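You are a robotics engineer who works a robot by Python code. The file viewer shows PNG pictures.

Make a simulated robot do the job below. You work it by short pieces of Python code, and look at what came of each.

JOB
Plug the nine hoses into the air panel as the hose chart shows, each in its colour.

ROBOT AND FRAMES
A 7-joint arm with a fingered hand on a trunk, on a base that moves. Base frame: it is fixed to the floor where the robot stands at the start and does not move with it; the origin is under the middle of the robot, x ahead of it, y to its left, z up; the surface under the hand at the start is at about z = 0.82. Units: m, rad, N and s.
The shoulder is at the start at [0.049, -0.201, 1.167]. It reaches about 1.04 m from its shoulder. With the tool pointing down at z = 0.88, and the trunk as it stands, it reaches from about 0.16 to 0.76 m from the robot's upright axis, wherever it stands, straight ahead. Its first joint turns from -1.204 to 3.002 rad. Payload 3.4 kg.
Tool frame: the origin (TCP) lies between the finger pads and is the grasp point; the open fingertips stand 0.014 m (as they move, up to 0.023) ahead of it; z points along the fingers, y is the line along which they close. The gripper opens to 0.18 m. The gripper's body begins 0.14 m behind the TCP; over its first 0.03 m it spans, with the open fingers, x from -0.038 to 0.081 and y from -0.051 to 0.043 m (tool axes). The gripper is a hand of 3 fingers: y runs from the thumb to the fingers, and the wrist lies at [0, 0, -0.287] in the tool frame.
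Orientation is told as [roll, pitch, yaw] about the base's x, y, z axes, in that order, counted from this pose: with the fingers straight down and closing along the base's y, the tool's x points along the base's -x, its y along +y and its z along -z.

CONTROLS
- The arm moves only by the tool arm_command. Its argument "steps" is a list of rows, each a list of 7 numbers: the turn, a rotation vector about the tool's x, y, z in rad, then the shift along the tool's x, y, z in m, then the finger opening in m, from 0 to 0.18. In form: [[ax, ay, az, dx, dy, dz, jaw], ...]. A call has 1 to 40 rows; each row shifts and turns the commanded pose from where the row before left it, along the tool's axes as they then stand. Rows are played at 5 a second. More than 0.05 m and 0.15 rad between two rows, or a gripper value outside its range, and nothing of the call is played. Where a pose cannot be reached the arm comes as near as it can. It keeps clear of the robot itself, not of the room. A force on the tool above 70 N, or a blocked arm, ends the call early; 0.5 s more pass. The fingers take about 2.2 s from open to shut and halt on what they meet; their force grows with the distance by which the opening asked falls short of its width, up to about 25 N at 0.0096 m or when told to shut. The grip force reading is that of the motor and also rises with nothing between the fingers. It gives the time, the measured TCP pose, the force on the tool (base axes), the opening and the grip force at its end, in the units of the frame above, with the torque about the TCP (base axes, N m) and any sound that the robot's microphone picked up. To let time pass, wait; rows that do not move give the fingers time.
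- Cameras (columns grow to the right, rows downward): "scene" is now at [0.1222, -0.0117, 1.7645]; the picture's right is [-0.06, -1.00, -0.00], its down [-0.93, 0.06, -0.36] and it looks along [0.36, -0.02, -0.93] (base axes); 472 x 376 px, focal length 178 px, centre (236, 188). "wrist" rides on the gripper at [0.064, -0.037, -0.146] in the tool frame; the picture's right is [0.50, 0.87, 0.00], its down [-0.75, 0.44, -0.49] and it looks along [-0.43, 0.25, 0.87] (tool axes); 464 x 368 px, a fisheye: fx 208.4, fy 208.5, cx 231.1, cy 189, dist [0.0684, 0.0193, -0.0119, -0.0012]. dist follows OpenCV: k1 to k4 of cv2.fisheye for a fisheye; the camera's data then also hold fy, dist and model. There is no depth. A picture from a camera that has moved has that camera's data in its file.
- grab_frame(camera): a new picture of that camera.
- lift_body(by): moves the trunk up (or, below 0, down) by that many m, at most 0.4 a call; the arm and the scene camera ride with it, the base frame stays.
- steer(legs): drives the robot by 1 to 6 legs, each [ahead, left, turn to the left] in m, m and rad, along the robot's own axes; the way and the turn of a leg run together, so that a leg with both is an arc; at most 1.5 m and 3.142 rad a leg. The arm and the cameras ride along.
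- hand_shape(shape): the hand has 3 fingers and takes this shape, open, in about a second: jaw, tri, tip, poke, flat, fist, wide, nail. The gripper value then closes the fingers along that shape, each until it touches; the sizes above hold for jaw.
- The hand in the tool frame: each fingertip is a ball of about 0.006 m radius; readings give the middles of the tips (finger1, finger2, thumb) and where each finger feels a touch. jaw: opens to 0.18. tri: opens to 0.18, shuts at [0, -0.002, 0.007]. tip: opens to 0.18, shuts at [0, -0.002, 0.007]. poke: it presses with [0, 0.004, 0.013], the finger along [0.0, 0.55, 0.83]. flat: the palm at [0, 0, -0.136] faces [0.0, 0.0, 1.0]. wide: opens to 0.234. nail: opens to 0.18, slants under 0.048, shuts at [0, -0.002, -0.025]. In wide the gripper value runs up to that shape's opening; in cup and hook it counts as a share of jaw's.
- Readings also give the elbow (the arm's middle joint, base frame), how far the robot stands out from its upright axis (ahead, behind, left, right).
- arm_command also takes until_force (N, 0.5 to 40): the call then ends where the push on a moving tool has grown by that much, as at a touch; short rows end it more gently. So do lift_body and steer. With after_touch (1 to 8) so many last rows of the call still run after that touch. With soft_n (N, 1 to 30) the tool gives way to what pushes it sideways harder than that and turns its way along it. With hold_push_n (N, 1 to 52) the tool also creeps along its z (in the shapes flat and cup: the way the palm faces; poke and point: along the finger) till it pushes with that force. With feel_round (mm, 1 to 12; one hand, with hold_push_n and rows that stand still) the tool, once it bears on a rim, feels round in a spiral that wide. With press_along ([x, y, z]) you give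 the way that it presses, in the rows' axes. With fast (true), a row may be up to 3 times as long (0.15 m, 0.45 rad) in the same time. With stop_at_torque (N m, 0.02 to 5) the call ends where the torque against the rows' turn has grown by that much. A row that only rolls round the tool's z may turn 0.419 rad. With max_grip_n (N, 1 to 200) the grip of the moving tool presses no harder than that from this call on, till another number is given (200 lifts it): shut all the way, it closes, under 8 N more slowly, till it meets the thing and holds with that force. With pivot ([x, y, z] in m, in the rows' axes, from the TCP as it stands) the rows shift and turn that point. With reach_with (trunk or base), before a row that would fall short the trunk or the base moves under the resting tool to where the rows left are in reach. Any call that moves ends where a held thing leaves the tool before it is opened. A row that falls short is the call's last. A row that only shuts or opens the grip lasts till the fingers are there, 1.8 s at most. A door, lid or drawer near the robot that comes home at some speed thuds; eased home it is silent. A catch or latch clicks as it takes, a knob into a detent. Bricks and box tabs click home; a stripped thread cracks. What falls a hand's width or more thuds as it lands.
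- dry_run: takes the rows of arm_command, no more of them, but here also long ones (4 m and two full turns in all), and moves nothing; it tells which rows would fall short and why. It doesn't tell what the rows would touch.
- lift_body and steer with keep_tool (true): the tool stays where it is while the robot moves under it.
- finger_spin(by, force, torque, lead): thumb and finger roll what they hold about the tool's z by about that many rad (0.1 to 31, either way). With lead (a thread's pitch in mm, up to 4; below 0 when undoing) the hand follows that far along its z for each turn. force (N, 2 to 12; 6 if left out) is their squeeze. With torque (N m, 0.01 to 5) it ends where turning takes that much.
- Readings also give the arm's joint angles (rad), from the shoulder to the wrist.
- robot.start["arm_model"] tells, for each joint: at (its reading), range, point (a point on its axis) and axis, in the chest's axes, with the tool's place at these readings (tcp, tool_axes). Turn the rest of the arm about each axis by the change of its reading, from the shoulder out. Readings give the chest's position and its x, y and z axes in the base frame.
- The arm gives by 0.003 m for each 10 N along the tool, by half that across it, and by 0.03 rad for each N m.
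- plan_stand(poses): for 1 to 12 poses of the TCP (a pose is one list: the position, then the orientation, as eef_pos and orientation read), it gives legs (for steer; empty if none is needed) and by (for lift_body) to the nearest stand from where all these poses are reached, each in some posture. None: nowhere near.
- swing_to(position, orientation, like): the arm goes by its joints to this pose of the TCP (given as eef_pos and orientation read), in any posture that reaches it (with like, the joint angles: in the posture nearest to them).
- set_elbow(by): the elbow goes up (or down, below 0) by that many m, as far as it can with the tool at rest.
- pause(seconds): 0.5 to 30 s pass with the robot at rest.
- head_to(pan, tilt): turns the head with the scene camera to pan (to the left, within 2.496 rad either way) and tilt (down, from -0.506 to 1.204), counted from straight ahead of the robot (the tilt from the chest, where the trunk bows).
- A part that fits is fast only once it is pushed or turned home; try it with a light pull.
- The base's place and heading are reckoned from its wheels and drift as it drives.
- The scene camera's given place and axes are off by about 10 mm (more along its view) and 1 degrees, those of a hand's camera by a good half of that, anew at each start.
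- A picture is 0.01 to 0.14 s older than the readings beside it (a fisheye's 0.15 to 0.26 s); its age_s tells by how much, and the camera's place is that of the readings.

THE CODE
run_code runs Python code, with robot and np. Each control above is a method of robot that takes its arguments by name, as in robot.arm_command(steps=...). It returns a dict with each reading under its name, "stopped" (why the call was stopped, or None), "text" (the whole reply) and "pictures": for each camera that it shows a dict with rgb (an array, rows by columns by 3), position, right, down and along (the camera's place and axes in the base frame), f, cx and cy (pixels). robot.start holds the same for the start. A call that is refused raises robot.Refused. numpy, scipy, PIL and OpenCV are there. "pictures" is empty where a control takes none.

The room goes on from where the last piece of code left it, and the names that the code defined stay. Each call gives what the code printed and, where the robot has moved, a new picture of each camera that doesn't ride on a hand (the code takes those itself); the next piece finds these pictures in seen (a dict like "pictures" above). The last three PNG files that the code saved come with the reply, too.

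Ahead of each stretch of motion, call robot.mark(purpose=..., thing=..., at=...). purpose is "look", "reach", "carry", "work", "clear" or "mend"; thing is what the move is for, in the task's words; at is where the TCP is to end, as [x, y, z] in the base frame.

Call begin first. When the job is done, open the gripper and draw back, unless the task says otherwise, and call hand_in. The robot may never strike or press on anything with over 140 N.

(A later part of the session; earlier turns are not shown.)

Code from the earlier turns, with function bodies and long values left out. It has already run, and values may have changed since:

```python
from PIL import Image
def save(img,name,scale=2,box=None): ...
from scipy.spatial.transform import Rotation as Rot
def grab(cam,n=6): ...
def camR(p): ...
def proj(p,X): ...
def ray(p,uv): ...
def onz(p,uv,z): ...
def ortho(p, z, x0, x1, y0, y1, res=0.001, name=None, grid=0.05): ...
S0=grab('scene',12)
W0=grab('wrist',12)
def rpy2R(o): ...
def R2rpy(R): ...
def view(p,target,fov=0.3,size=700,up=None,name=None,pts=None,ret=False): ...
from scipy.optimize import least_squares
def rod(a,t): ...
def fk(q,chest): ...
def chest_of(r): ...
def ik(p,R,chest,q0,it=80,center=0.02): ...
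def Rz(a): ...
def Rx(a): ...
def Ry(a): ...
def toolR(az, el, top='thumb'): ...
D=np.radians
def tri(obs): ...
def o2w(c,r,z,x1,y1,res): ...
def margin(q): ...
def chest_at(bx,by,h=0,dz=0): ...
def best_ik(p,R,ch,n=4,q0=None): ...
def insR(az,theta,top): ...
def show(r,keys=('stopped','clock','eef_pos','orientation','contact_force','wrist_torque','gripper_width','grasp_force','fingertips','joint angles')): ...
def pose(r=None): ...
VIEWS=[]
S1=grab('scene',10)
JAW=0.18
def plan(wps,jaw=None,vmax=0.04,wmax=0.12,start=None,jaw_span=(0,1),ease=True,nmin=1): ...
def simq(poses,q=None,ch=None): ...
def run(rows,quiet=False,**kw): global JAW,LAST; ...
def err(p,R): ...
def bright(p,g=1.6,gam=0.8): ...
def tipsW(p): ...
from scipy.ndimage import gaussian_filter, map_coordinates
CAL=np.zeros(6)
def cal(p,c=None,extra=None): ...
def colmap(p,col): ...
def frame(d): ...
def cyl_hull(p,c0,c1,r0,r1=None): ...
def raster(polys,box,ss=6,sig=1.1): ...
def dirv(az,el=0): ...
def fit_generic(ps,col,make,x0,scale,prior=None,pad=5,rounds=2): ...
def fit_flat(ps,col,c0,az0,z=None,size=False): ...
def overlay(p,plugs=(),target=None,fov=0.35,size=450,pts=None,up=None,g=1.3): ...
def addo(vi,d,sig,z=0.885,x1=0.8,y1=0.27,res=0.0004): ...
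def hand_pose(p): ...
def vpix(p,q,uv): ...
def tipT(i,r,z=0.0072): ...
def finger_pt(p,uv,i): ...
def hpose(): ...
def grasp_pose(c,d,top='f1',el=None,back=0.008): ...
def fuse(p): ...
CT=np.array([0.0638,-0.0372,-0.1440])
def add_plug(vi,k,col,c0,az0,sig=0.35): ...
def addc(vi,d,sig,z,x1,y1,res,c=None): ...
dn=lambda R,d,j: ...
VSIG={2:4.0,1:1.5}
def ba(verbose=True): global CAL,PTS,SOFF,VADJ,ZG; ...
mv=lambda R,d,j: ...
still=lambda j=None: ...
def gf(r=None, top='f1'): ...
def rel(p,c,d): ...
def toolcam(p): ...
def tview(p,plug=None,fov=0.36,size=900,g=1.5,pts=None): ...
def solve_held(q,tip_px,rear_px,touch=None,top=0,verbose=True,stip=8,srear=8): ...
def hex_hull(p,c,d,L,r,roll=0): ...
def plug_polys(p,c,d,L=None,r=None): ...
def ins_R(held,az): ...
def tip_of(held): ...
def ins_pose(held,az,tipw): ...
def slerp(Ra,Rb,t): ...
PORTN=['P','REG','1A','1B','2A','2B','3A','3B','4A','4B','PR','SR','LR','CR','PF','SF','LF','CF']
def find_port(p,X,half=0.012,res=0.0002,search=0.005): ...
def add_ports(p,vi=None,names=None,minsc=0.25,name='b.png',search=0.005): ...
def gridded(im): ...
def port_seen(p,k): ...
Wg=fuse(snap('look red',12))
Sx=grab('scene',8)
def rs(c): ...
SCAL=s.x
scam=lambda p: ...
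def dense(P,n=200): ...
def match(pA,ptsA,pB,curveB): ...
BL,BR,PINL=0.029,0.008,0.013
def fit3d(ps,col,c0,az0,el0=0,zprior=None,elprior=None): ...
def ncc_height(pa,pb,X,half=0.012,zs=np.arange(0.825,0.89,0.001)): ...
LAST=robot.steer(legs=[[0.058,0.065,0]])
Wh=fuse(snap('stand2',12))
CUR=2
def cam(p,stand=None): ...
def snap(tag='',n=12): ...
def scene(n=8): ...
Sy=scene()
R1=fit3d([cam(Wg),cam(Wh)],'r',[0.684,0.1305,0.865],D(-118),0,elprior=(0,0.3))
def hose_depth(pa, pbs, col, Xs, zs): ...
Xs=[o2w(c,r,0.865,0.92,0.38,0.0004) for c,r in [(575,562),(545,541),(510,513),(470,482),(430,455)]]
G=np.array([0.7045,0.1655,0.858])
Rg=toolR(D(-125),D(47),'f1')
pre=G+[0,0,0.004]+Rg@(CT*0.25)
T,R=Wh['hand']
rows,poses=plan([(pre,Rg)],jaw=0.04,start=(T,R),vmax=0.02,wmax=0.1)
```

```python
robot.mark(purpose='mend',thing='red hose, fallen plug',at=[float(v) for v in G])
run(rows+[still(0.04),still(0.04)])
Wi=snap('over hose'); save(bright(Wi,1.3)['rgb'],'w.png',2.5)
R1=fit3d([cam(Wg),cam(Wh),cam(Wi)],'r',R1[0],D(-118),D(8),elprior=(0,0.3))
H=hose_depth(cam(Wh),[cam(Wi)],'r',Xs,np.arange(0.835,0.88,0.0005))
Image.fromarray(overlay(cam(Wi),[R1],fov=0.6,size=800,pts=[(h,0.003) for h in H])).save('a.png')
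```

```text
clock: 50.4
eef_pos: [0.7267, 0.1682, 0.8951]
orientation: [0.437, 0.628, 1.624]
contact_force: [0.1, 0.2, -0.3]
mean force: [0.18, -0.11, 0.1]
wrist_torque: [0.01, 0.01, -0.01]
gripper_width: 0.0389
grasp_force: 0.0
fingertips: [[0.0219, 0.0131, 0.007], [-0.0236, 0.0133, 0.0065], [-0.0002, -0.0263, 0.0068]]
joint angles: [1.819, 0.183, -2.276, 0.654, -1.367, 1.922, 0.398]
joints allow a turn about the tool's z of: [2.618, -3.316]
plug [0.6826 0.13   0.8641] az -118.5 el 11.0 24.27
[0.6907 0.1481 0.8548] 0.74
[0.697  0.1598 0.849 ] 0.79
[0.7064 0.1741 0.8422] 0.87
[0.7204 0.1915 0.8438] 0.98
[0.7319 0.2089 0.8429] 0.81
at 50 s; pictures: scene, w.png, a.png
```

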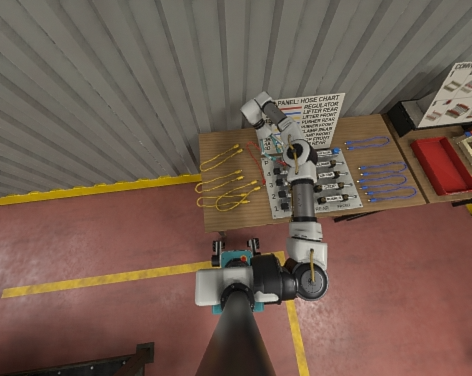

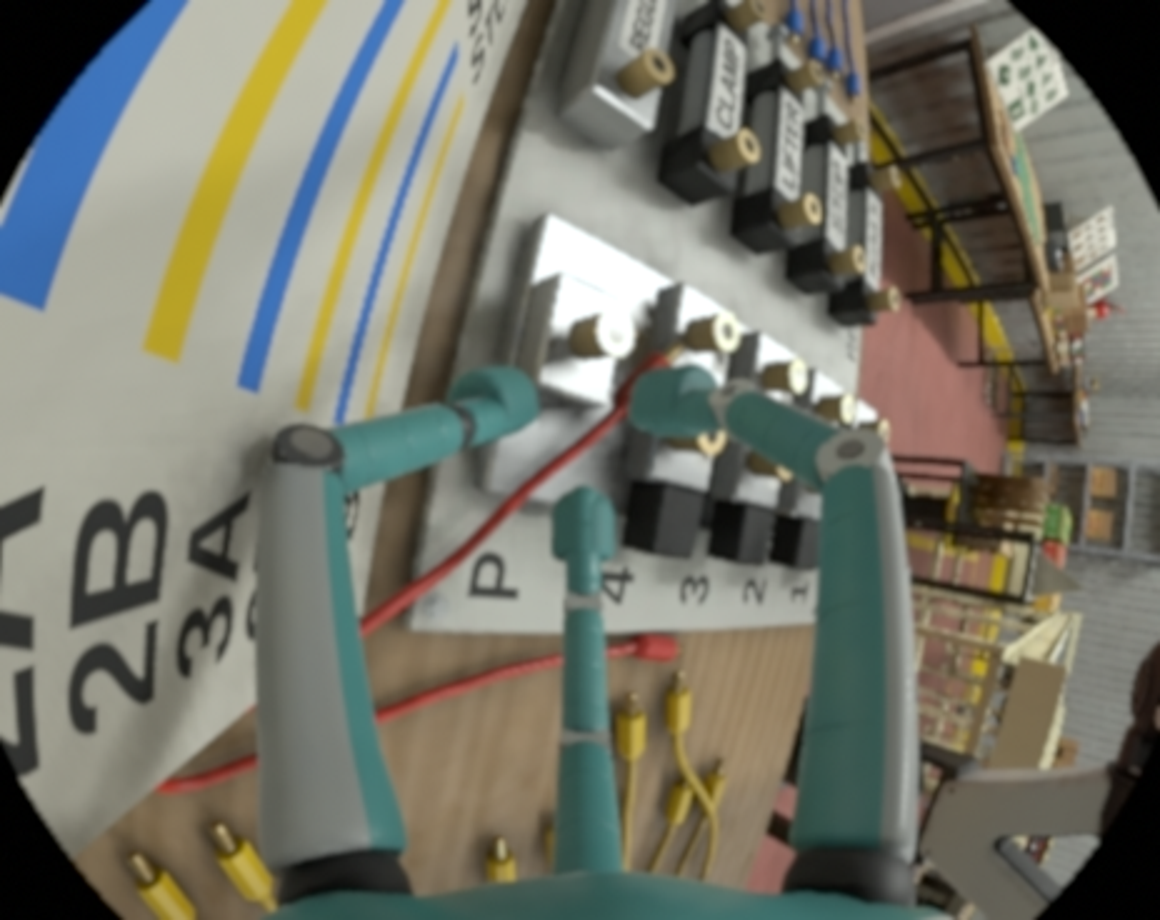

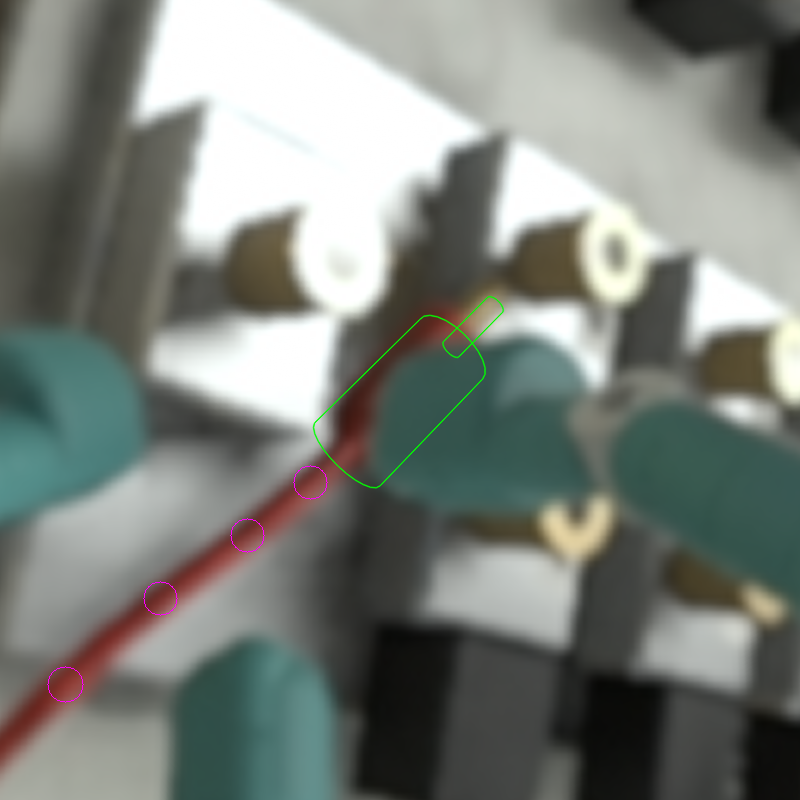

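```python
def refine(p,names=None,search=0.004,minsc=0.25,verbose=True):
    # small correction of one wrist view from the ports that it shows
    obs=[]
    p.pop('adj',None)
    for k in names or PORTN:
        if k in USED: continue
        f=find_port(p,PTS[k],search=search)
        if f is not None and f[2]>minsc and f[3]>0.7: obs.append((k,f[1]))
    if len(obs)<1: 
        if verbose: print('no ports')
        return
    def r(e): return np.r_[np.concatenate([proj(cal(p,None,e),PTS[k])-uv for k,uv in obs])/0.3,e[:3]/0.0009,e[3:]/0.002]
    s=least_squares(r,np.zeros(6),x_scale=1e-3,loss='soft_l1'); p['adj']=s.x
    if verbose: print('ports',[k for k,_ in obs],'adj',(s.x*1000).round(1),'rms px',(np.sqrt((s.fun[:-6]**2).mean())*0.3).round(2))
USED=set()
def cam(p,stand=None):
    q=scam(p) if p.get('model')!='fisheye' else cal(p,None,p.get('adj'))
    if stand is None: stand=p.get('stand',CUR)
    s=SOFF.get(stand,np.zeros(3)); Rm=Rz(s[2]).T; c=np.array([0.55,0,0])
    q['position']=Rm@(q['position']-c-np.r_[s[:2],0])+c
    for k in('right','down','along'): q[k]=Rm@q[k]
    return q
refine(Wi); Wg['adj']=VADJ[6]; Wh['adj']=VADJ[7]
def ridge(p,col,X,az,z):
    # centre the point on the hose as this view shows it
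    l=np.cross([0,0,1.],dirv(az)); ts=np.arange(-0.007,0.007,0.0002); P=np.array([onz(p,proj(p,X),z)+t*l for t in ts]); u=proj(p,P)
    m=map_coordinates(colmap(p,col)[0],[u[:,1],u[:,0]],order=1); w=np.clip(m-0.4*m.max(),0,None); return (P*w[:,None]).sum(0)/(w.sum()+1e-9)
Xs2=[ridge(cam(Wh),'r',X,D(-125),0.85) for X in Xs]
H=hose_depth(cam(Wh),[cam(Wi)],'r',Xs2,np.arange(0.83,0.875,0.0005))
R1=fit3d([cam(Wg),cam(Wh)],'r',R1[0],D(-118),D(12),elprior=(0.2,0.3))
print('pin tip',tri([(cam(Wg),proj(Wg,onz(cal(Wg,CAL),(240.5,137.5),0.86))*0+np.array([240.6,137.6])),(cam(Wi),np.array([680,350])/2.5-0.3)]).round(4))
```

```text
ports ['REG', 'LR', 'CR'] adj [ 1.1  1.6 -1.5  1.8 -0.4 -0. ] rms px 0.23
[0.6929 0.1481 0.858 ] 0.67
[0.6971 0.1597 0.8489] 0.83
[0.7069 0.1739 0.8428] 0.84
[0.7194 0.1915 0.8408] 0.96
[0.7307 0.2091 0.8391] 0.84
plug [0.6804 0.1297 0.8575] az -118.4 el 11.4 8.19
pin tip [0.6689 0.1066 0.8665]
at 50 s; pictures: none, as the robot has not moved
```

```python
def hand(p=None):
    # best estimate of the hand's pose at a view, in the panel's frame
    p=p or VIEWS[-1]; T,R=p['hand']; e=p.get('adj')
    if e is None: return T,R
    Re=Rot.from_rotvec(e[3:]).as_matrix(); cp=cal(p)['position']
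    return cp+e[:3]+Re@(T-cp),Re@R
G=np.array([0.7058,0.1724,0.843]); T,R=hand(Wi)
pt=G+[0,0,0.8484+0.0068-0.843]; pt[2]=0.836+0.0073+0.0115
rows,_=plan([(pt+[0.002,0.001,0.02],Rg),(pt+[0,0,0.006],Rg)],jaw=0.026,start=(T,R),vmax=0.012)
run(rows,quiet=True)
run([mv(Rg,[0,0,-0.0015],JAW)]*9,until_force=2.5); gf()
Wj=snap('at hose'); print(Wj['hand'][0],pt)
Image.fromarray(overlay(cam(Wj),[R1],target=G,fov=0.6,size=800,pts=[(h,0.003) for h in H])).save('a.png')
```

```text
clock: 53.2
eef_pos: [0.706, 0.1706, 0.8624]
orientation: [0.433, 0.631, 1.623]
contact_force: [0.3, 0.0, 2.1]
wrist_torque: [-0.04, -0.03, -0.02]
gripper_width: 0.0247
grasp_force: 0.0
fingertips: [[0.0164, 0.0102, 0.0081], [-0.0165, 0.0096, 0.0067], [-0.0005, -0.0191, 0.0067]]
touch: [-, -, [-0.0042, -0.0194, 0.0149]]
joint angles: [1.803, 0.23, -2.264, 0.787, -1.37, 1.871, 0.503]
joints allow a turn about the tool's z of: [2.443, -3.491]
stopped in row 3: the force on the tool changed by as much as was asked; the commanded pose now lies on the row's line, as far along as the tool got
 tips [[19.7, -0.7, 49.6], [-2.4, -16.5, 31.0], [-2.7, 16.3, 30.7]] r [19.3, 19.1, 19.1]
 touch [None, None, [-0.0042, -0.0194, 0.0149]] F [0.3, 0.0, 2.1] w 0.0247 grip 0.0 tcp [0.706  0.1706 0.8624]
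[0.70625716 0.17106333 0.86212206] [0.7058 0.1724 0.8548]
at 53 s; pictures: scene, a.png
```

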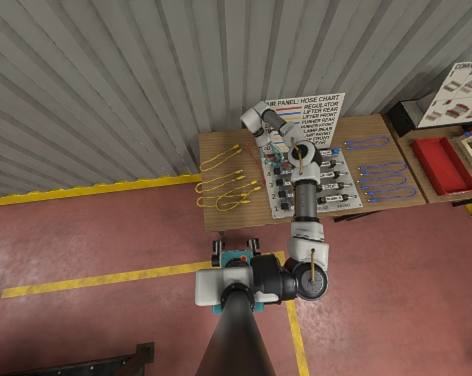

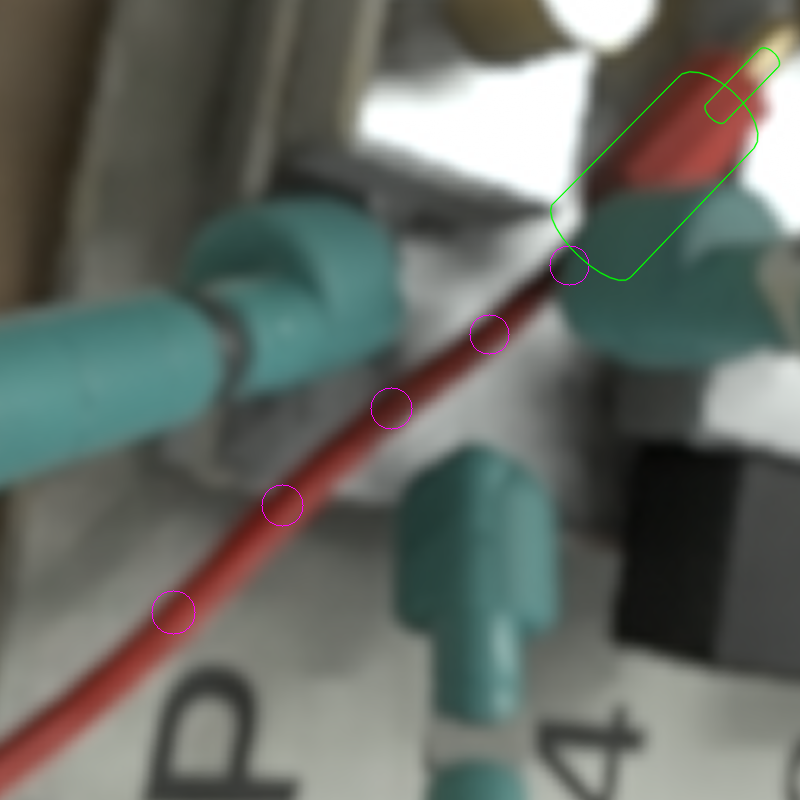

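```python
refine(Wj)
H=hose_depth(cam(Wh),[cam(Wj)],'r',Xs2,np.arange(0.83,0.875,0.0005))
R1=fit3d([cam(Wg),cam(Wh),cam(Wj)],'r',R1[0],D(-118),D(12),elprior=(0.2,0.3))
T,R=hand(Wj); h=dirv(D(-125)); l=np.cross([0,0,1.],h)
for X in H: print('fwd %.1f left %.1f h %.1f'%((X-T)@h*1000,(X-T)@l*1000,(X[2]-0.82)*1000))
```

```text
ports ['4B', 'CR'] adj [ 0.2  2.7 -0.3 -0.4 -0.4 -0.8] rms px 0.35
[0. 0. 0.] 0.0
[0.6999 0.1606 0.8557] 0.79
[0.7098 0.1746 0.8507] 0.78
[0.7218 0.1917 0.8483] 1.0
[0.7331 0.2088 0.8479] 0.99
plug [0.6826 0.1308 0.8632] az -122.2 el -11.2 14.63
fwd 547.6 left -479.1 h -820.0
fwd 14.6 left 2.2 h 35.7
fwd -2.6 left 2.2 h 30.7
fwd -23.4 left 2.3 h 28.3
fwd -43.9 left 1.7 h 27.9
at 53 s; pictures: none, as the robot has not moved
```

```python
rows=[mv(Rg,0.002*l+[0,0,-0.001],0.026),mv(Rg,[0,0,-0.001],0.021),mv(Rg,[0,0,-0.001],0.016),mv(Rg,[0,0,-0.0007],0.011),mv(Rg,[0,0,0],0.007),still(0.003),still(0.003),still(0.003)]
run(rows,quiet=True); gf()
Wk=snap('pinch hose')
Image.fromarray(overlay(cam(Wk),[R1],target=G,fov=0.6,size=700,pts=[(h,0.003) for h in H[1:]])).save('a.png')
```

```text
tips [[6.4, -0.0, 38.6], [0.8, -6.2, 33.9], [-0.3, 7.7, 33.1]] r [4.5, 6.8, 8.7]
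 touch None F [-0.05, 0.17, 0.29] w 0.0148 grip 24.5 tcp [0.7065 0.1704 0.8588]
at 55 s; pictures: scene, a.png
```

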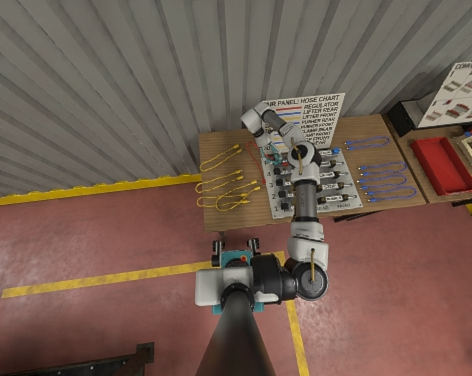

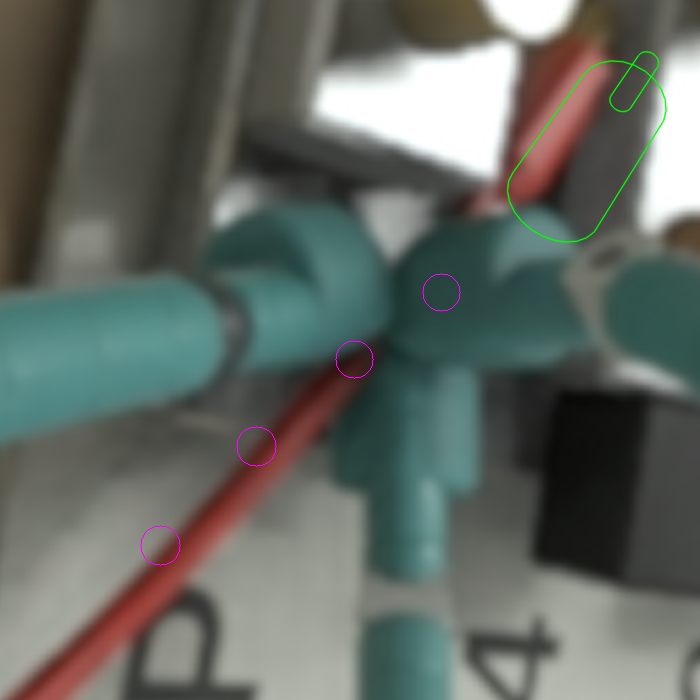

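```python
run([mv(Rg,[0,0,0.006],JAW),mv(Rg,[0,0,0.008],JAW),mv(Rg,[0,0,0.006],JAW),still(),still()],quiet=True); gf()
Wl=snap('lift hose'); save(bright(Wl,1.3)['rgb'],'w.png',2.2)
```

```text
tips [[6.4, -0.1, 58.7], [0.8, -6.2, 54.0], [-0.2, 7.7, 53.2]] r [4.5, 6.8, 8.7]
 touch None F [-0.26, -0.03, -0.03] w 0.0148 grip 25.7 tcp [0.7063 0.1708 0.8789]
at 57 s; pictures: scene, w.png
```

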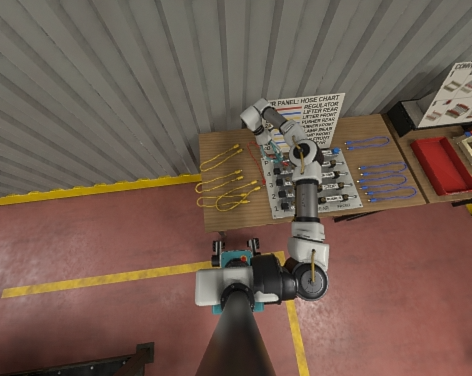

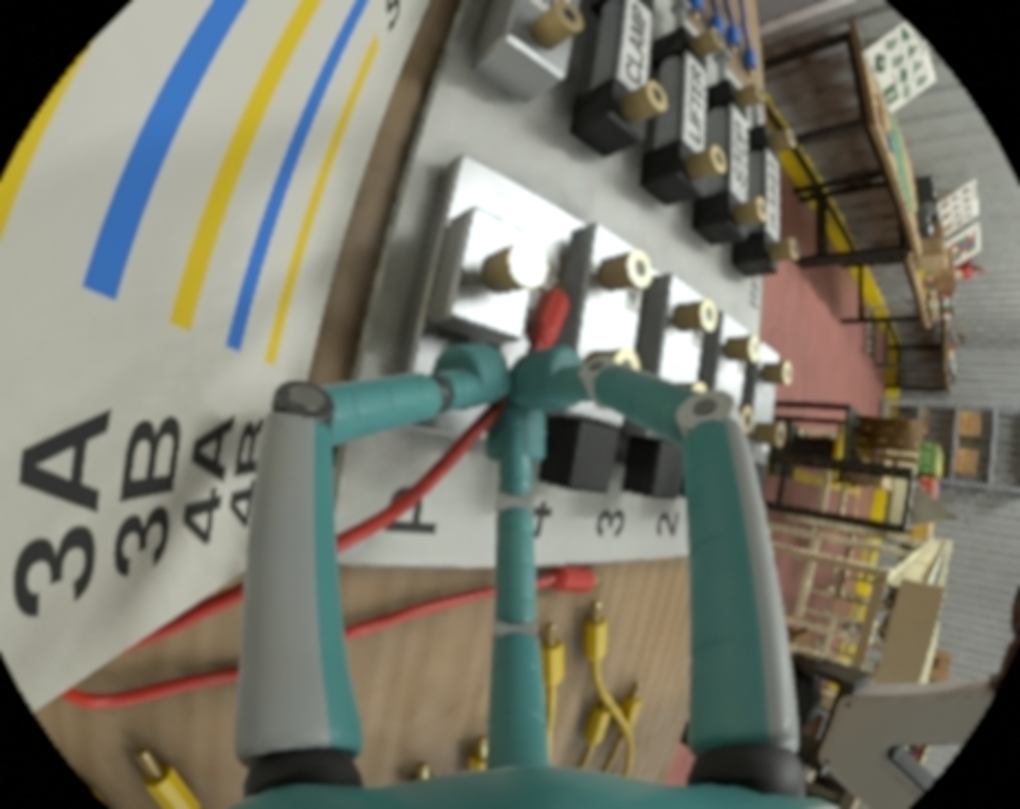

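```python
ims=[]
for p in (Wk,Wl):
    T,R=p['hand']; ims.append(tview(p,fov=0.9,size=650,g=1.3,pts=[(R.T@(h_-T),0.003) for h_ in H[1:]])['rgb'])
Image.fromarray(np.hstack(ims)).save('a.png')
print(LAST['fingertips'])
```

```text
[[0.0039, 0.0023, 0.0045], [-0.0055, 0.004, 0.0041], [0.0003, -0.0087, 0.004]]
at 57 s; pictures: a.png
```

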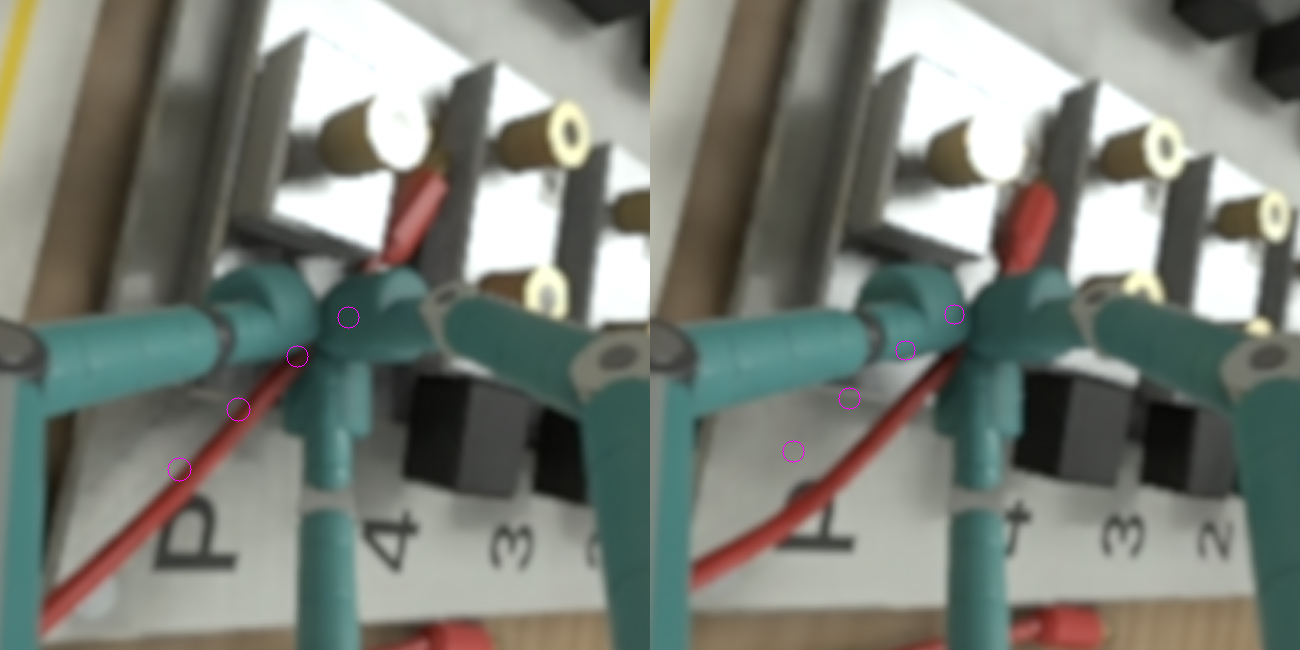

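```python
def fit_dangle(p,col,c0,d0,root=None,dist=None,sig=0.003,verbose=True):
    q=toolcam(p)
    def mk(x): d=np.array([x[3],x[4],1.]); return x[:3],d/np.linalg.norm(d),BL,BR
    def pr(x):
        c,d,_,_=mk(x); r=[0.0]
        if root is not None:
            rear=c-d*BL/2; r.append((np.linalg.norm(rear-root)-dist)/sig); u=(rear-root)/np.linalg.norm(rear-root); r+=list((u-d)/0.3)
        return np.array(r)*0.5
    x,cost=fit_generic([q],col,mk,[*c0,d0[0]/d0[2],d0[1]/d0[2]],[1e-3]*3+[0.05]*2,prior=pr); c,d,_,_=mk(x)
    a=D(30); f=np.array([np.cos(a),np.sin(a),0]); l=np.array([np.sin(a),-np.cos(a),0])
    if verbose: print('centre',(c*1000).round(1),'theta %.1f side %.1f'%(np.degrees(np.arctan2(d@f,d[2])),np.degrees(np.arcsin(d@l))),'tip',((c+d*(BL/2+PINL))*1000).round(1),round(cost,2))
    return c,d
def plug_polys(p,c,d,L=None,r=None):
    L=L or BL; r=r or BR
    return [cyl_hull(p,c-d*(L/2-0.003),c+d*L/2,r*0.96),cyl_hull(p,c-d*L/2,c-d*(L/2-0.003),0.0045,r*0.96),cyl_hull(p,c-d*(L/2+0.012),c-d*L/2,0.003)]
tq=toolcam(Wl); root=np.array([-0.003,-0.002,0.006])
c0=np.asarray(tq['position'])+ray(tq,(249,145))*0.215
HELD=fit_dangle(Wl,'r',c0,(c0-root)/np.linalg.norm(c0-root),root,0.031)
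Image.fromarray(tview(Wl,HELD,fov=0.6,size=700)['rgb']).save('a.png')
```

```text
centre [14.7 15.  85.1] theta 29.9 side 12.7 tip [ 29.4  16.4 108.4] 4.57
at 57 s; pictures: a.png
```

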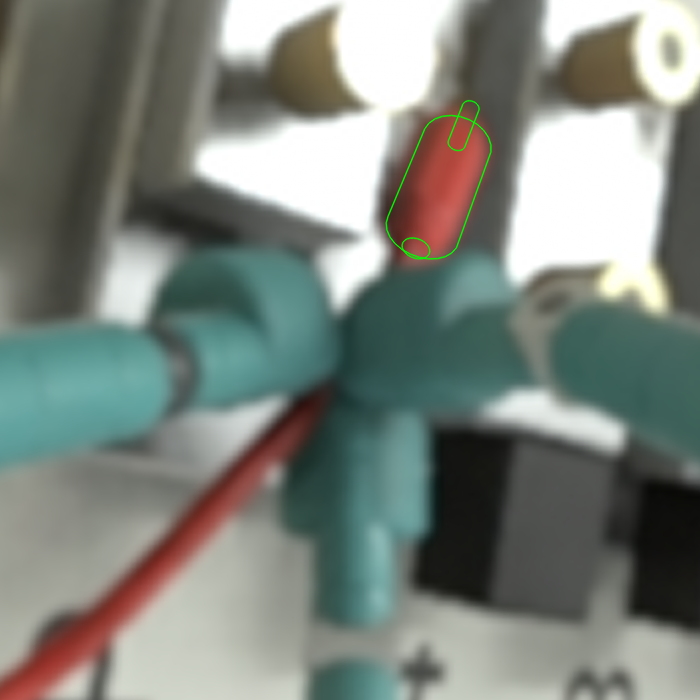

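```python
BR=0.0075
HELD=fit_dangle(Wl,'r',c0,(c0-root)/np.linalg.norm(c0-root),root,0.031,sig=0.0002)
T,R=Wl['hand']; print('plug in base',(T+R@HELD[0]).round(4),(R@HELD[1]).round(2))
c,d=HELD; d2=(tip_of(HELD)-root)/np.linalg.norm(tip_of(HELD)-root); print(d2.round(2))
HELD2=(c,(d+d2)/np.linalg.norm(d+d2))
pe,Re=ins_pose(HELD2,D(58),PTS['P']+[0,0,0.022])
wps=[(T+[0.002,0.003,0.05],slerp(R,Re,0.15)),((T+pe)/2+[0,0.005,0.065],slerp(R,Re,0.55)),(pe+[0,0,0.008],slerp(R,Re,0.95)),(pe,Re)]
rows,poses=plan(wps,start=(T,R),vmax=0.02,wmax=0.09)
for p_,R_ in poses[::2]: print((p_+R_@tip_of(HELD2)).round(3),end=' ')
print(len(rows),robot.dry_run(steps=rows)['text'])
```

```text
centre [23.   5.7 41.5] theta 20.1 side 9.0 tip [33.3  6.6 67. ] 7.38
plug in base [0.6864 0.1304 0.8642] [-0.37 -0.82 -0.44]
[0.51 0.12 0.85]
[0.676 0.109 0.859] [0.677 0.114 0.884] [0.68  0.119 0.906] [0.684 0.119 0.924] [0.69  0.118 0.932] [0.697 0.118 0.926] [0.706 0.115 0.92 ] [0.715 0.118 0.913] [0.719 0.124 0.904] 17 every row is in reach
fingertips at the last pose, as now bent (base frame): [[0.719, 0.123, 0.973], [0.72, 0.131, 0.976], [0.729, 0.122, 0.975]]
at 57 s; pictures: scene
```

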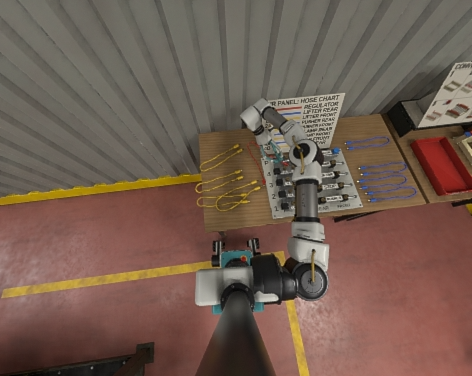

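```python
robot.mark(purpose='carry',thing='red hose, first plug to port P',at=[float(v) for v in pe])
run(rows+[still(),still(),still()]); 
Wm=snap('dangle over P',16); refine(Wm)
T,R=hand(Wm); Pt=R.T@(PTS['P']-T)
Image.fromarray(gridded(tview(Wm,None,fov=0.7,size=900,g=1.3,pts=[(Pt,0.002)])['rgb'])).save('a.png')
Sx=scene(); save(np.clip(Sx['rgb'],0,255),'s.png',5,(190,100,350,230))
```

```text
clock: 60.9
eef_pos: [0.7208, 0.1247, 0.9784]
orientation: [-0.092, -0.459, 1.202]
contact_force: [-0.2, -0.5, -0.3]
mean force: [-0.18, -0.19, -0.74]
wrist_torque: [-0.03, 0.02, 0.03]
gripper_width: 0.0144
grasp_force: 25.4
fingertips: [[0.0032, 0.0026, 0.0024], [-0.0055, 0.004, 0.0041], [-0.0004, -0.0091, 0.0053]]
joint angles: [1.974, 1.168, -1.883, 1.466, -1.133, 1.215, 0.609]
joints allow a turn about the tool's z of: [2.443, -3.491]
ports ['P', '1A', '2A', '2B', '3A', '3B', '4A', '4B', 'LR'] adj [ 0.2  2.9 -0.7  1.8  0.3 -0. ] rms px 0.7
at 62 s; pictures: scene, a.png, s.png
```

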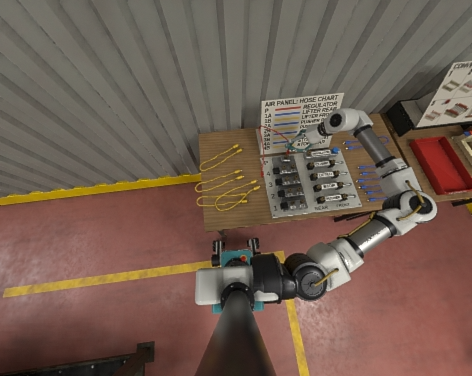

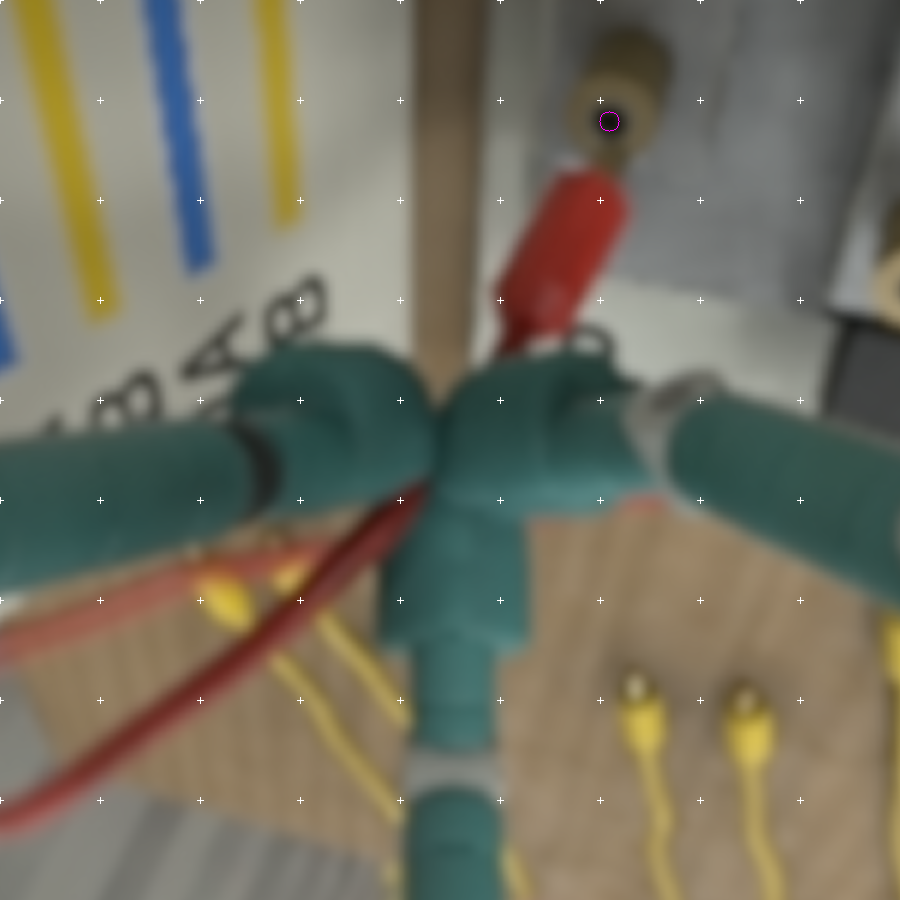

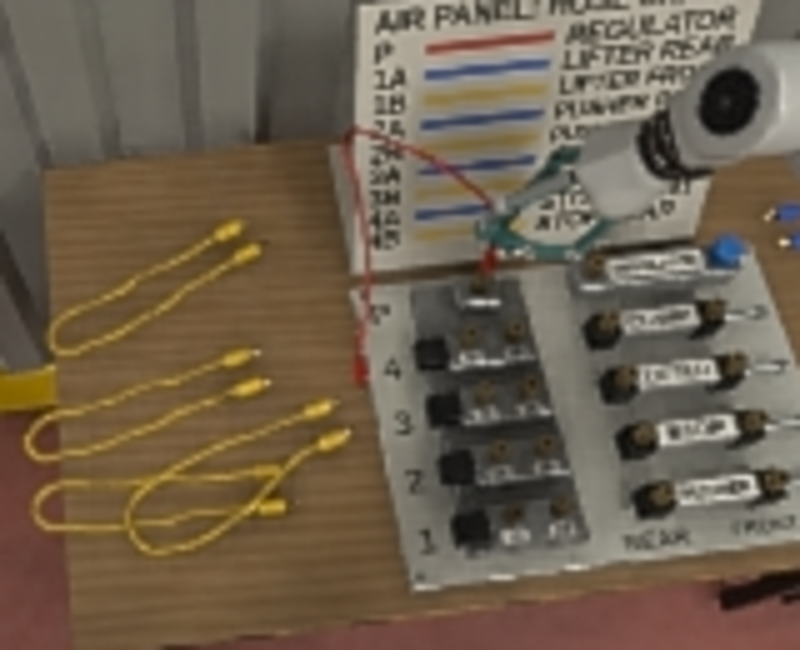

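```python
VSIG[7]=5.0; VSIG[1]=3.0
Wm.pop('adj',None)
vi=add_ports(Wm,names=['P','1A','2A','2B','3A','3B','4A','4B','LR','CR','REG'],search=0.006)
import io,contextlib
def baq():
    f=io.StringIO()
    with contextlib.redirect_stdout(f): ba()
    L=f.getvalue().split('\n'); print('\n'.join(L[-8:-2]))
baq()
refine(Wm)
def scene_refine(S,names=None):
    # scene camera offset from the brass ports (centroid of the brass colour round each port)
    global SCAL
    im=np.asarray(S['rgb'],np.float32); br=np.clip((im[...,0]-im[...,2])/(im[...,0]+10)-0.12,0,None); obs=[]
    for k in names or [k for k in PORTN if k not in USED]:
        X=PTS[k]-[0,0,0.008]; u=proj(scam(S),X)
        for it in range(4):
            yy,xx=np.mgrid[int(u[1])-4:int(u[1])+6,int(u[0])-4:int(u[0])+6]; w=br[yy,xx]*np.exp(-((xx-u[0])**2+(yy-u[1])**2)/(2*2.2**2))
            if w.sum()<0.3: break
            u=np.array([(w*xx).sum(),(w*yy).sum()])/w.sum()
        else: obs.append((X,u))
    c0=SCAL.copy()
    s=least_squares(lambda c: np.r_[np.concatenate([proj(cal(S,c),X)-u for X,u in obs])/0.25,(c-c0)[:3]/0.004,(c-c0)[3:]/0.004],c0,x_scale=0.01,loss='soft_l1'); SCAL=s.x
    print('scene',len(obs),(SCAL*1000).round(1),np.abs(s.fun[:-6]).mean().round(2)*0.25)
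scene_refine(Sx,['1A','1B','2A','2B','3A','3B','4A','4B','PR','SR','LR','CR','PF','SF','LF','CF'])
T,R=hand(Wm); rootw=T+R@root
def fit_hang(ps,col,c0,d0,rootw=None,dist=None,sig=0.002,sdir=0.3):
    def mk(x): d=np.array([x[3],x[4],-1.]); return x[:3],d/np.linalg.norm(d),BL,BR
    def pr(x):
        c,d,_,_=mk(x); r=[0.0]
        if rootw is not None:
            rear=c-d*BL/2; r.append((np.linalg.norm(rear-rootw)-dist)/sig); r+=list(((rear-rootw)/np.linalg.norm(rear-rootw)-d)/sdir)
        return np.array(r)
    x,cost=fit_generic(ps,col,mk,[*c0,-d0[0]/d0[2],-d0[1]/d0[2]],[1e-3]*3+[0.05]*2,prior=pr); c,d,_,_=mk(x)
    print('centre',c.round(4),'dir',d.round(3),'tip-port',((c+d*(BL/2+PINL)-PTS[PORT])*1000).round(1),'root dist',None if rootw is None else round(np.linalg.norm(c-d*BL/2-rootw),4),round(cost,2)); return c,d
PORT='P'
for ps,rw in (([cam(Wm)],rootw),([cam(Wm),cam(Sx)],None),([cam(Wm),cam(Sx)],rootw)):
    PL=fit_hang(ps,'r',T+R@HELD2[0],np.array([0,0,-1.]),rw,0.031)
Image.fromarray(np.hstack([overlay(cam(Wm),[PL],fov=0.35,size=600,pts=[(PTS['P'],0.003)]),overlay(cam(Sx),[PL],fov=0.1,size=600,pts=[(PTS['P'],0.003)])])).save('a.png')
```

```text
P [-0.2 -2.8] 1.31 | 1A [-0.  -2.6] 0.54 | 2A [-0.5 -3.4] 0.51 | 2B [-0.6 -2.9] 1.21 | 3B [-0.2 -2.9] 1.31 | 4A [-0.3 -2.9] 1.22 | 4B [-0.3 -2.8] 1.62 | 
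view 8 dangle over P rms px 0.09 max 2A 0.2 adj [ 0.   0.1 -0.   0.2 -0.  -0.1]
 tip [ 0.32 -0.07]
 tip [-0.4   0.47]
CAL mm/mrad [ -1.9   0.5 -11.8   2.8   2.8  -5. ] +- [0.7 0.7 1.2 2.1 2.6 2.7]
stands {0: array([ 0.8,  3.1, -5. ]), 1: array([-0.2, -0. , -0.9]), 2: array([0., 0., 0.])}
{'P': 0.8819, 'REG': 0.8822, 'c': 0.8826, 'p': 0.8273, 's': 0.827, 'v': 0.8817} [0.9 1.  1.  0.7 1.  0.8]
ports ['P', '1A', '2A', '2B', '3A', '3B', '4A', '4B', 'LR'] adj [ 0.   0.4 -0.6  0.9  0.5  0.5] rms px 0.89
scene 16 [-17.9   4.5   3.9 -11.5  11.1 -21. ] 0.2275
centre [0.7183 0.126  0.9188] dir [-0.097 -0.135 -0.986] tip-port [-2.8  1.5  9.8] root dist 0.0415 5.65
centre [0.7184 0.1271 0.9174] dir [-0.103 -0.167 -0.981] tip-port [-2.8  1.7  8.5] root dist None 4.62
centre [0.718  0.1246 0.9206] dir [-0.089 -0.1   -0.991] tip-port [-2.8  1.  11.4] root dist 0.0398 6.16
at 62 s; pictures: b.png, a.png
```

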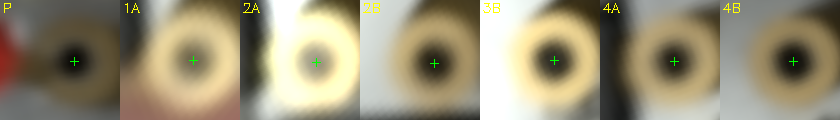

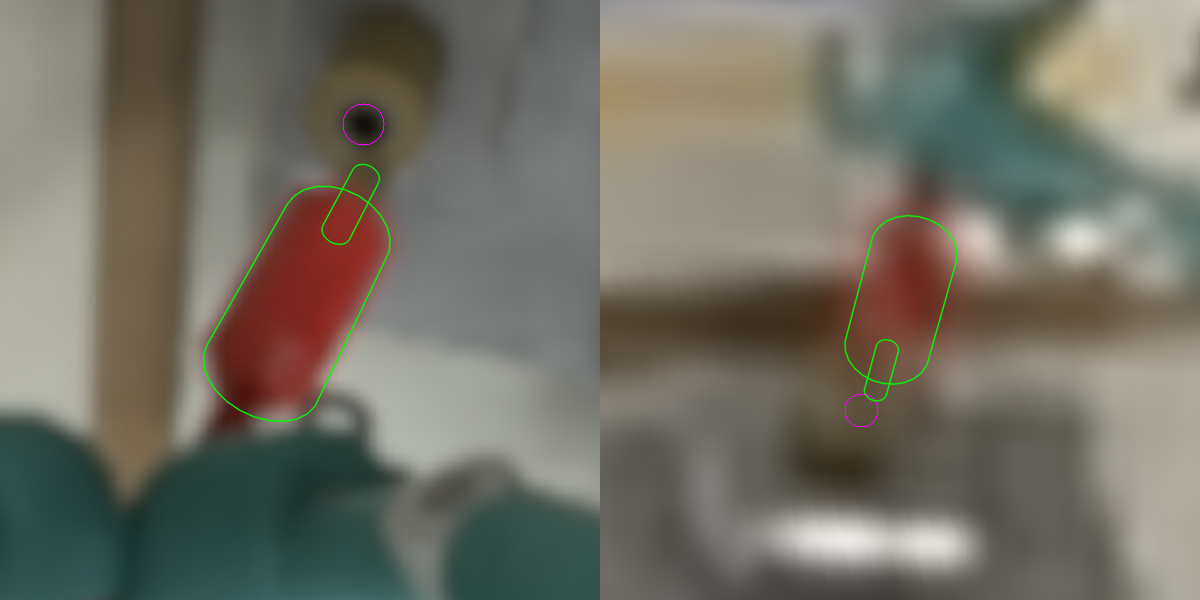

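```python
PL=fit_hang([cam(Wm),cam(Sx)],'r',PL[0],PL[1],rootw,0.0345,sig=0.0002,sdir=0.15)
def toT(pl,T,R): return R.T@(pl[0]-T),R.T@pl[1]
HELD=toT(PL,T,R)
def upright(R,held):
    dw=R@held[1]; ax=np.cross(dw,[0,0,-1.]); return Rot.from_rotvec(ax/np.linalg.norm(ax)*np.arcsin(np.linalg.norm(ax))).as_matrix()@R
Rn=upright(R,HELD); camT=np.asarray(toolcam(Wm)['position'])
los=Rn@(tip_of(HELD)-camT); los/=np.linalg.norm(los); print('los',los.round(2),'turn',np.degrees(Rot.from_matrix(R.T@Rn).magnitude()).round(1))
p1=PTS['P']-los*0.008-Rn@tip_of(HELD)
rows,_=plan([(p1,Rn)],start=(T,R),vmax=0.005,wmax=0.04,ease=False)
robot.mark(purpose='work',thing='put red plug into port P',at=[float(v) for v in p1])
run(rows+[still(),still(),still()],quiet=True)
Wn=snap('aligned',16); refine(Wn,['P','2B','3B','4A','4B']); T,R=hand(Wn); Sx=scene()
PL0=(T+R@HELD[0],R@HELD[1])
PL=fit_hang([cam(Wn),cam(Sx)],'r',*PL0,T+R@root,0.0345,sig=0.0002,sdir=0.15)
Image.fromarray(np.hstack([view(bright(cam(Wn),1.7),PL[0]+0.015*PL[1],0.3,600),overlay(cam(Wn),[PL],target=PL[0]+0.015*PL[1],fov=0.3,size=600,pts=[(PTS['P'],0.003)],g=1.7)])).save('a.png')
```

```text
centre [0.7174 0.1204 0.9266] dir [-0.078 -0.091 -0.993] tip-port [-3.1 -2.8 17.3] root dist 0.0345 7.15
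los [ 0.13  0.62 -0.77] turn 6.9
ports ['2B', '3B', '4A', '4B'] adj [ 0.1  1.8  0.2  1.2 -0.4 -0.4] rms px 0.09
centre [0.7173 0.115  0.9161] dir [-0.044 -0.014 -0.999] tip-port [-2.4 -6.2  6.7] root dist 0.0345 7.56
at 63 s; pictures: scene, a.png
```

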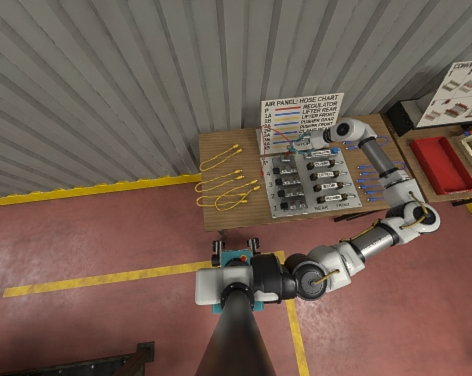

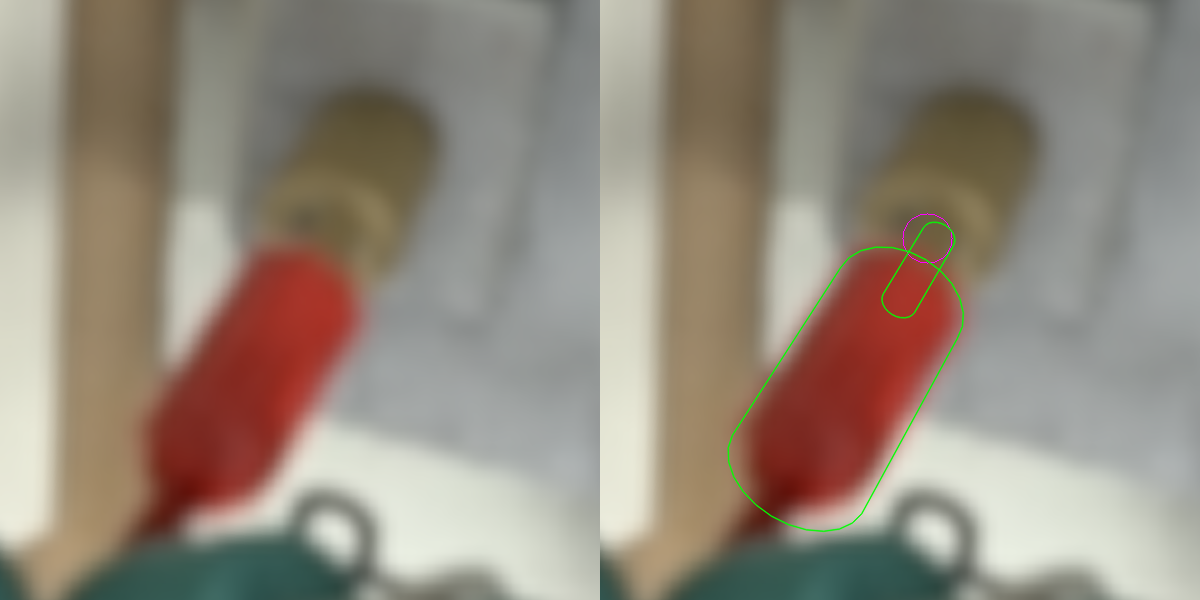

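```python
HELD=toT(PL,T,R); q=view(cam(Wn),PL[0]+0.015*PL[1],0.3,600,ret=True)
Xh=onz(q,(323,228),PTS['P'][2]); dt=ray(q,(339,224)); o=np.asarray(q['position'])
Xt=o+dt*((T+R@tip_of(HELD)-o)@dt); d=Xh-Xt; print('to go',(d*1000).round(1))
rows=[mv(R,d*0.5-dt*(d@dt)*0.25,JAW),mv(R,d*0.25+dt*(d@dt)*0.0,JAW),mv(R,d*0.25+dt*(d@dt)*0.25,JAW),mv(R,[0,0,-0.002],JAW),mv(R,[0,0,-0.002],JAW),still(),still(),still()]
run(rows,quiet=True); gf()
Wo=snap('mouth',16); refine(Wo,['2B','3B','4A','4B']); T,R=hand(Wo); Sx=scene()
PL0=(T+R@HELD[0],R@HELD[1]); print('if free: tip-port',((T+R@tip_of(HELD)-PTS['P'])*1000).round(1))
PL=fit_hang([cam(Wo),cam(Sx)],'r',*PL0,T+R@root,0.0345,sig=0.0005,sdir=0.3)
Image.fromarray(np.hstack([view(bright(cam(Wo),1.7),PL[0]+0.015*PL[1],0.3,600),overlay(cam(Wo),[PL0],target=PL[0]+0.015*PL[1],fov=0.3,size=600,pts=[(PTS['P'],0.003)],g=1.7)])).save('a.png')
```

```text
to go [ 2.8  6.  -5.8]
 tips [[-1.7, 1.9, 135.0], [6.0, 5.1, 138.1], [3.6, -8.6, 136.8]] r [4.1, 6.8, 8.8]
 touch None F [0.19, 0.12, 2.48] w 0.0144 grip 25.0 tcp [0.7204 0.1196 0.959 ]
ports ['3B', '4A', '4B'] adj [ 0.3  0.3  0.1  0.3 -0.  -0.5] rms px 0.05
if free: tip-port [ 1.1 -0.1 -2. ]
centre [0.7198 0.1222 0.9072] dir [-0.052 -0.026 -0.998] tip-port [ 0.   0.7 -2.2] root dist 0.0347 6.47
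at 65 s; pictures: scene, a.png
```

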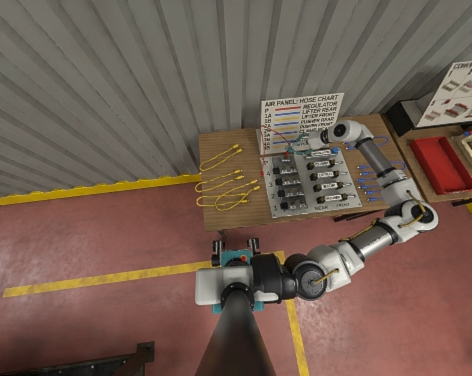

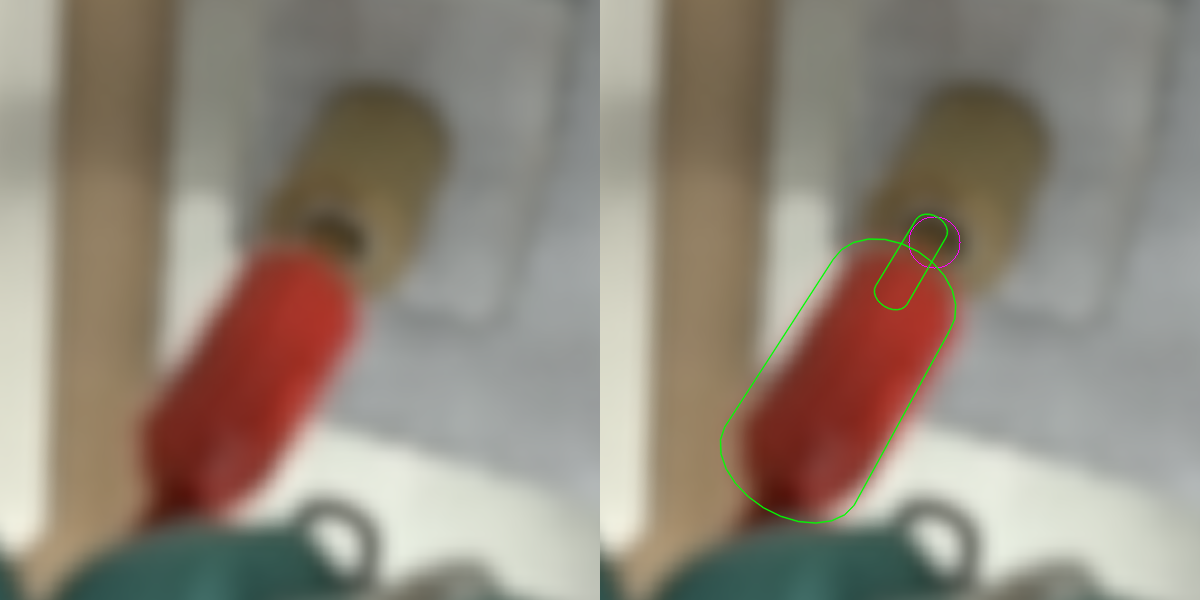

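```python
def prog(tag,names=('2B','3B','4A','4B'),col='r',showit=True):
    global PL
    W=snap(tag,12); refine(W,[n for n in names],verbose=False); T,R=hand(W)
    PL0=(T+R@HELD[0],R@HELD[1]); print('if rigid: tip-port',((T+R@tip_of(HELD)-PTS[PORT])*1000).round(1))
    if showit: Image.fromarray(np.hstack([view(bright(cam(W),1.7),PTS[PORT]+[0,0,0.02],0.4,550),overlay(cam(W),[(PTS[PORT]+[0,0,BL/2],np.array([0,0,-1.]))],target=PTS[PORT]+[0,0,0.02],fov=0.4,size=550,g=1.7)])).save('a.png')
    return W
run([mv(R,[0,0,-0.0013],JAW)]*4+[still(),still()],quiet=True,until_force=12); print(LAST['stopped'],LAST.get('sound')); gf()
Wp=prog('push1')
```

```text
None None
 tips [[-1.7, 1.8, 133.0], [6.0, 5.1, 136.2], [3.6, -8.6, 135.0]] r [4.1, 6.8, 8.8]
 touch None F [0.47, 0.26, 6.61] w 0.0145 grip 24.9 tcp [0.7204 0.1203 0.9571]
if rigid: tip-port [ 1.8  0.3 -4.4]
at 66 s; pictures: scene, a.png
```

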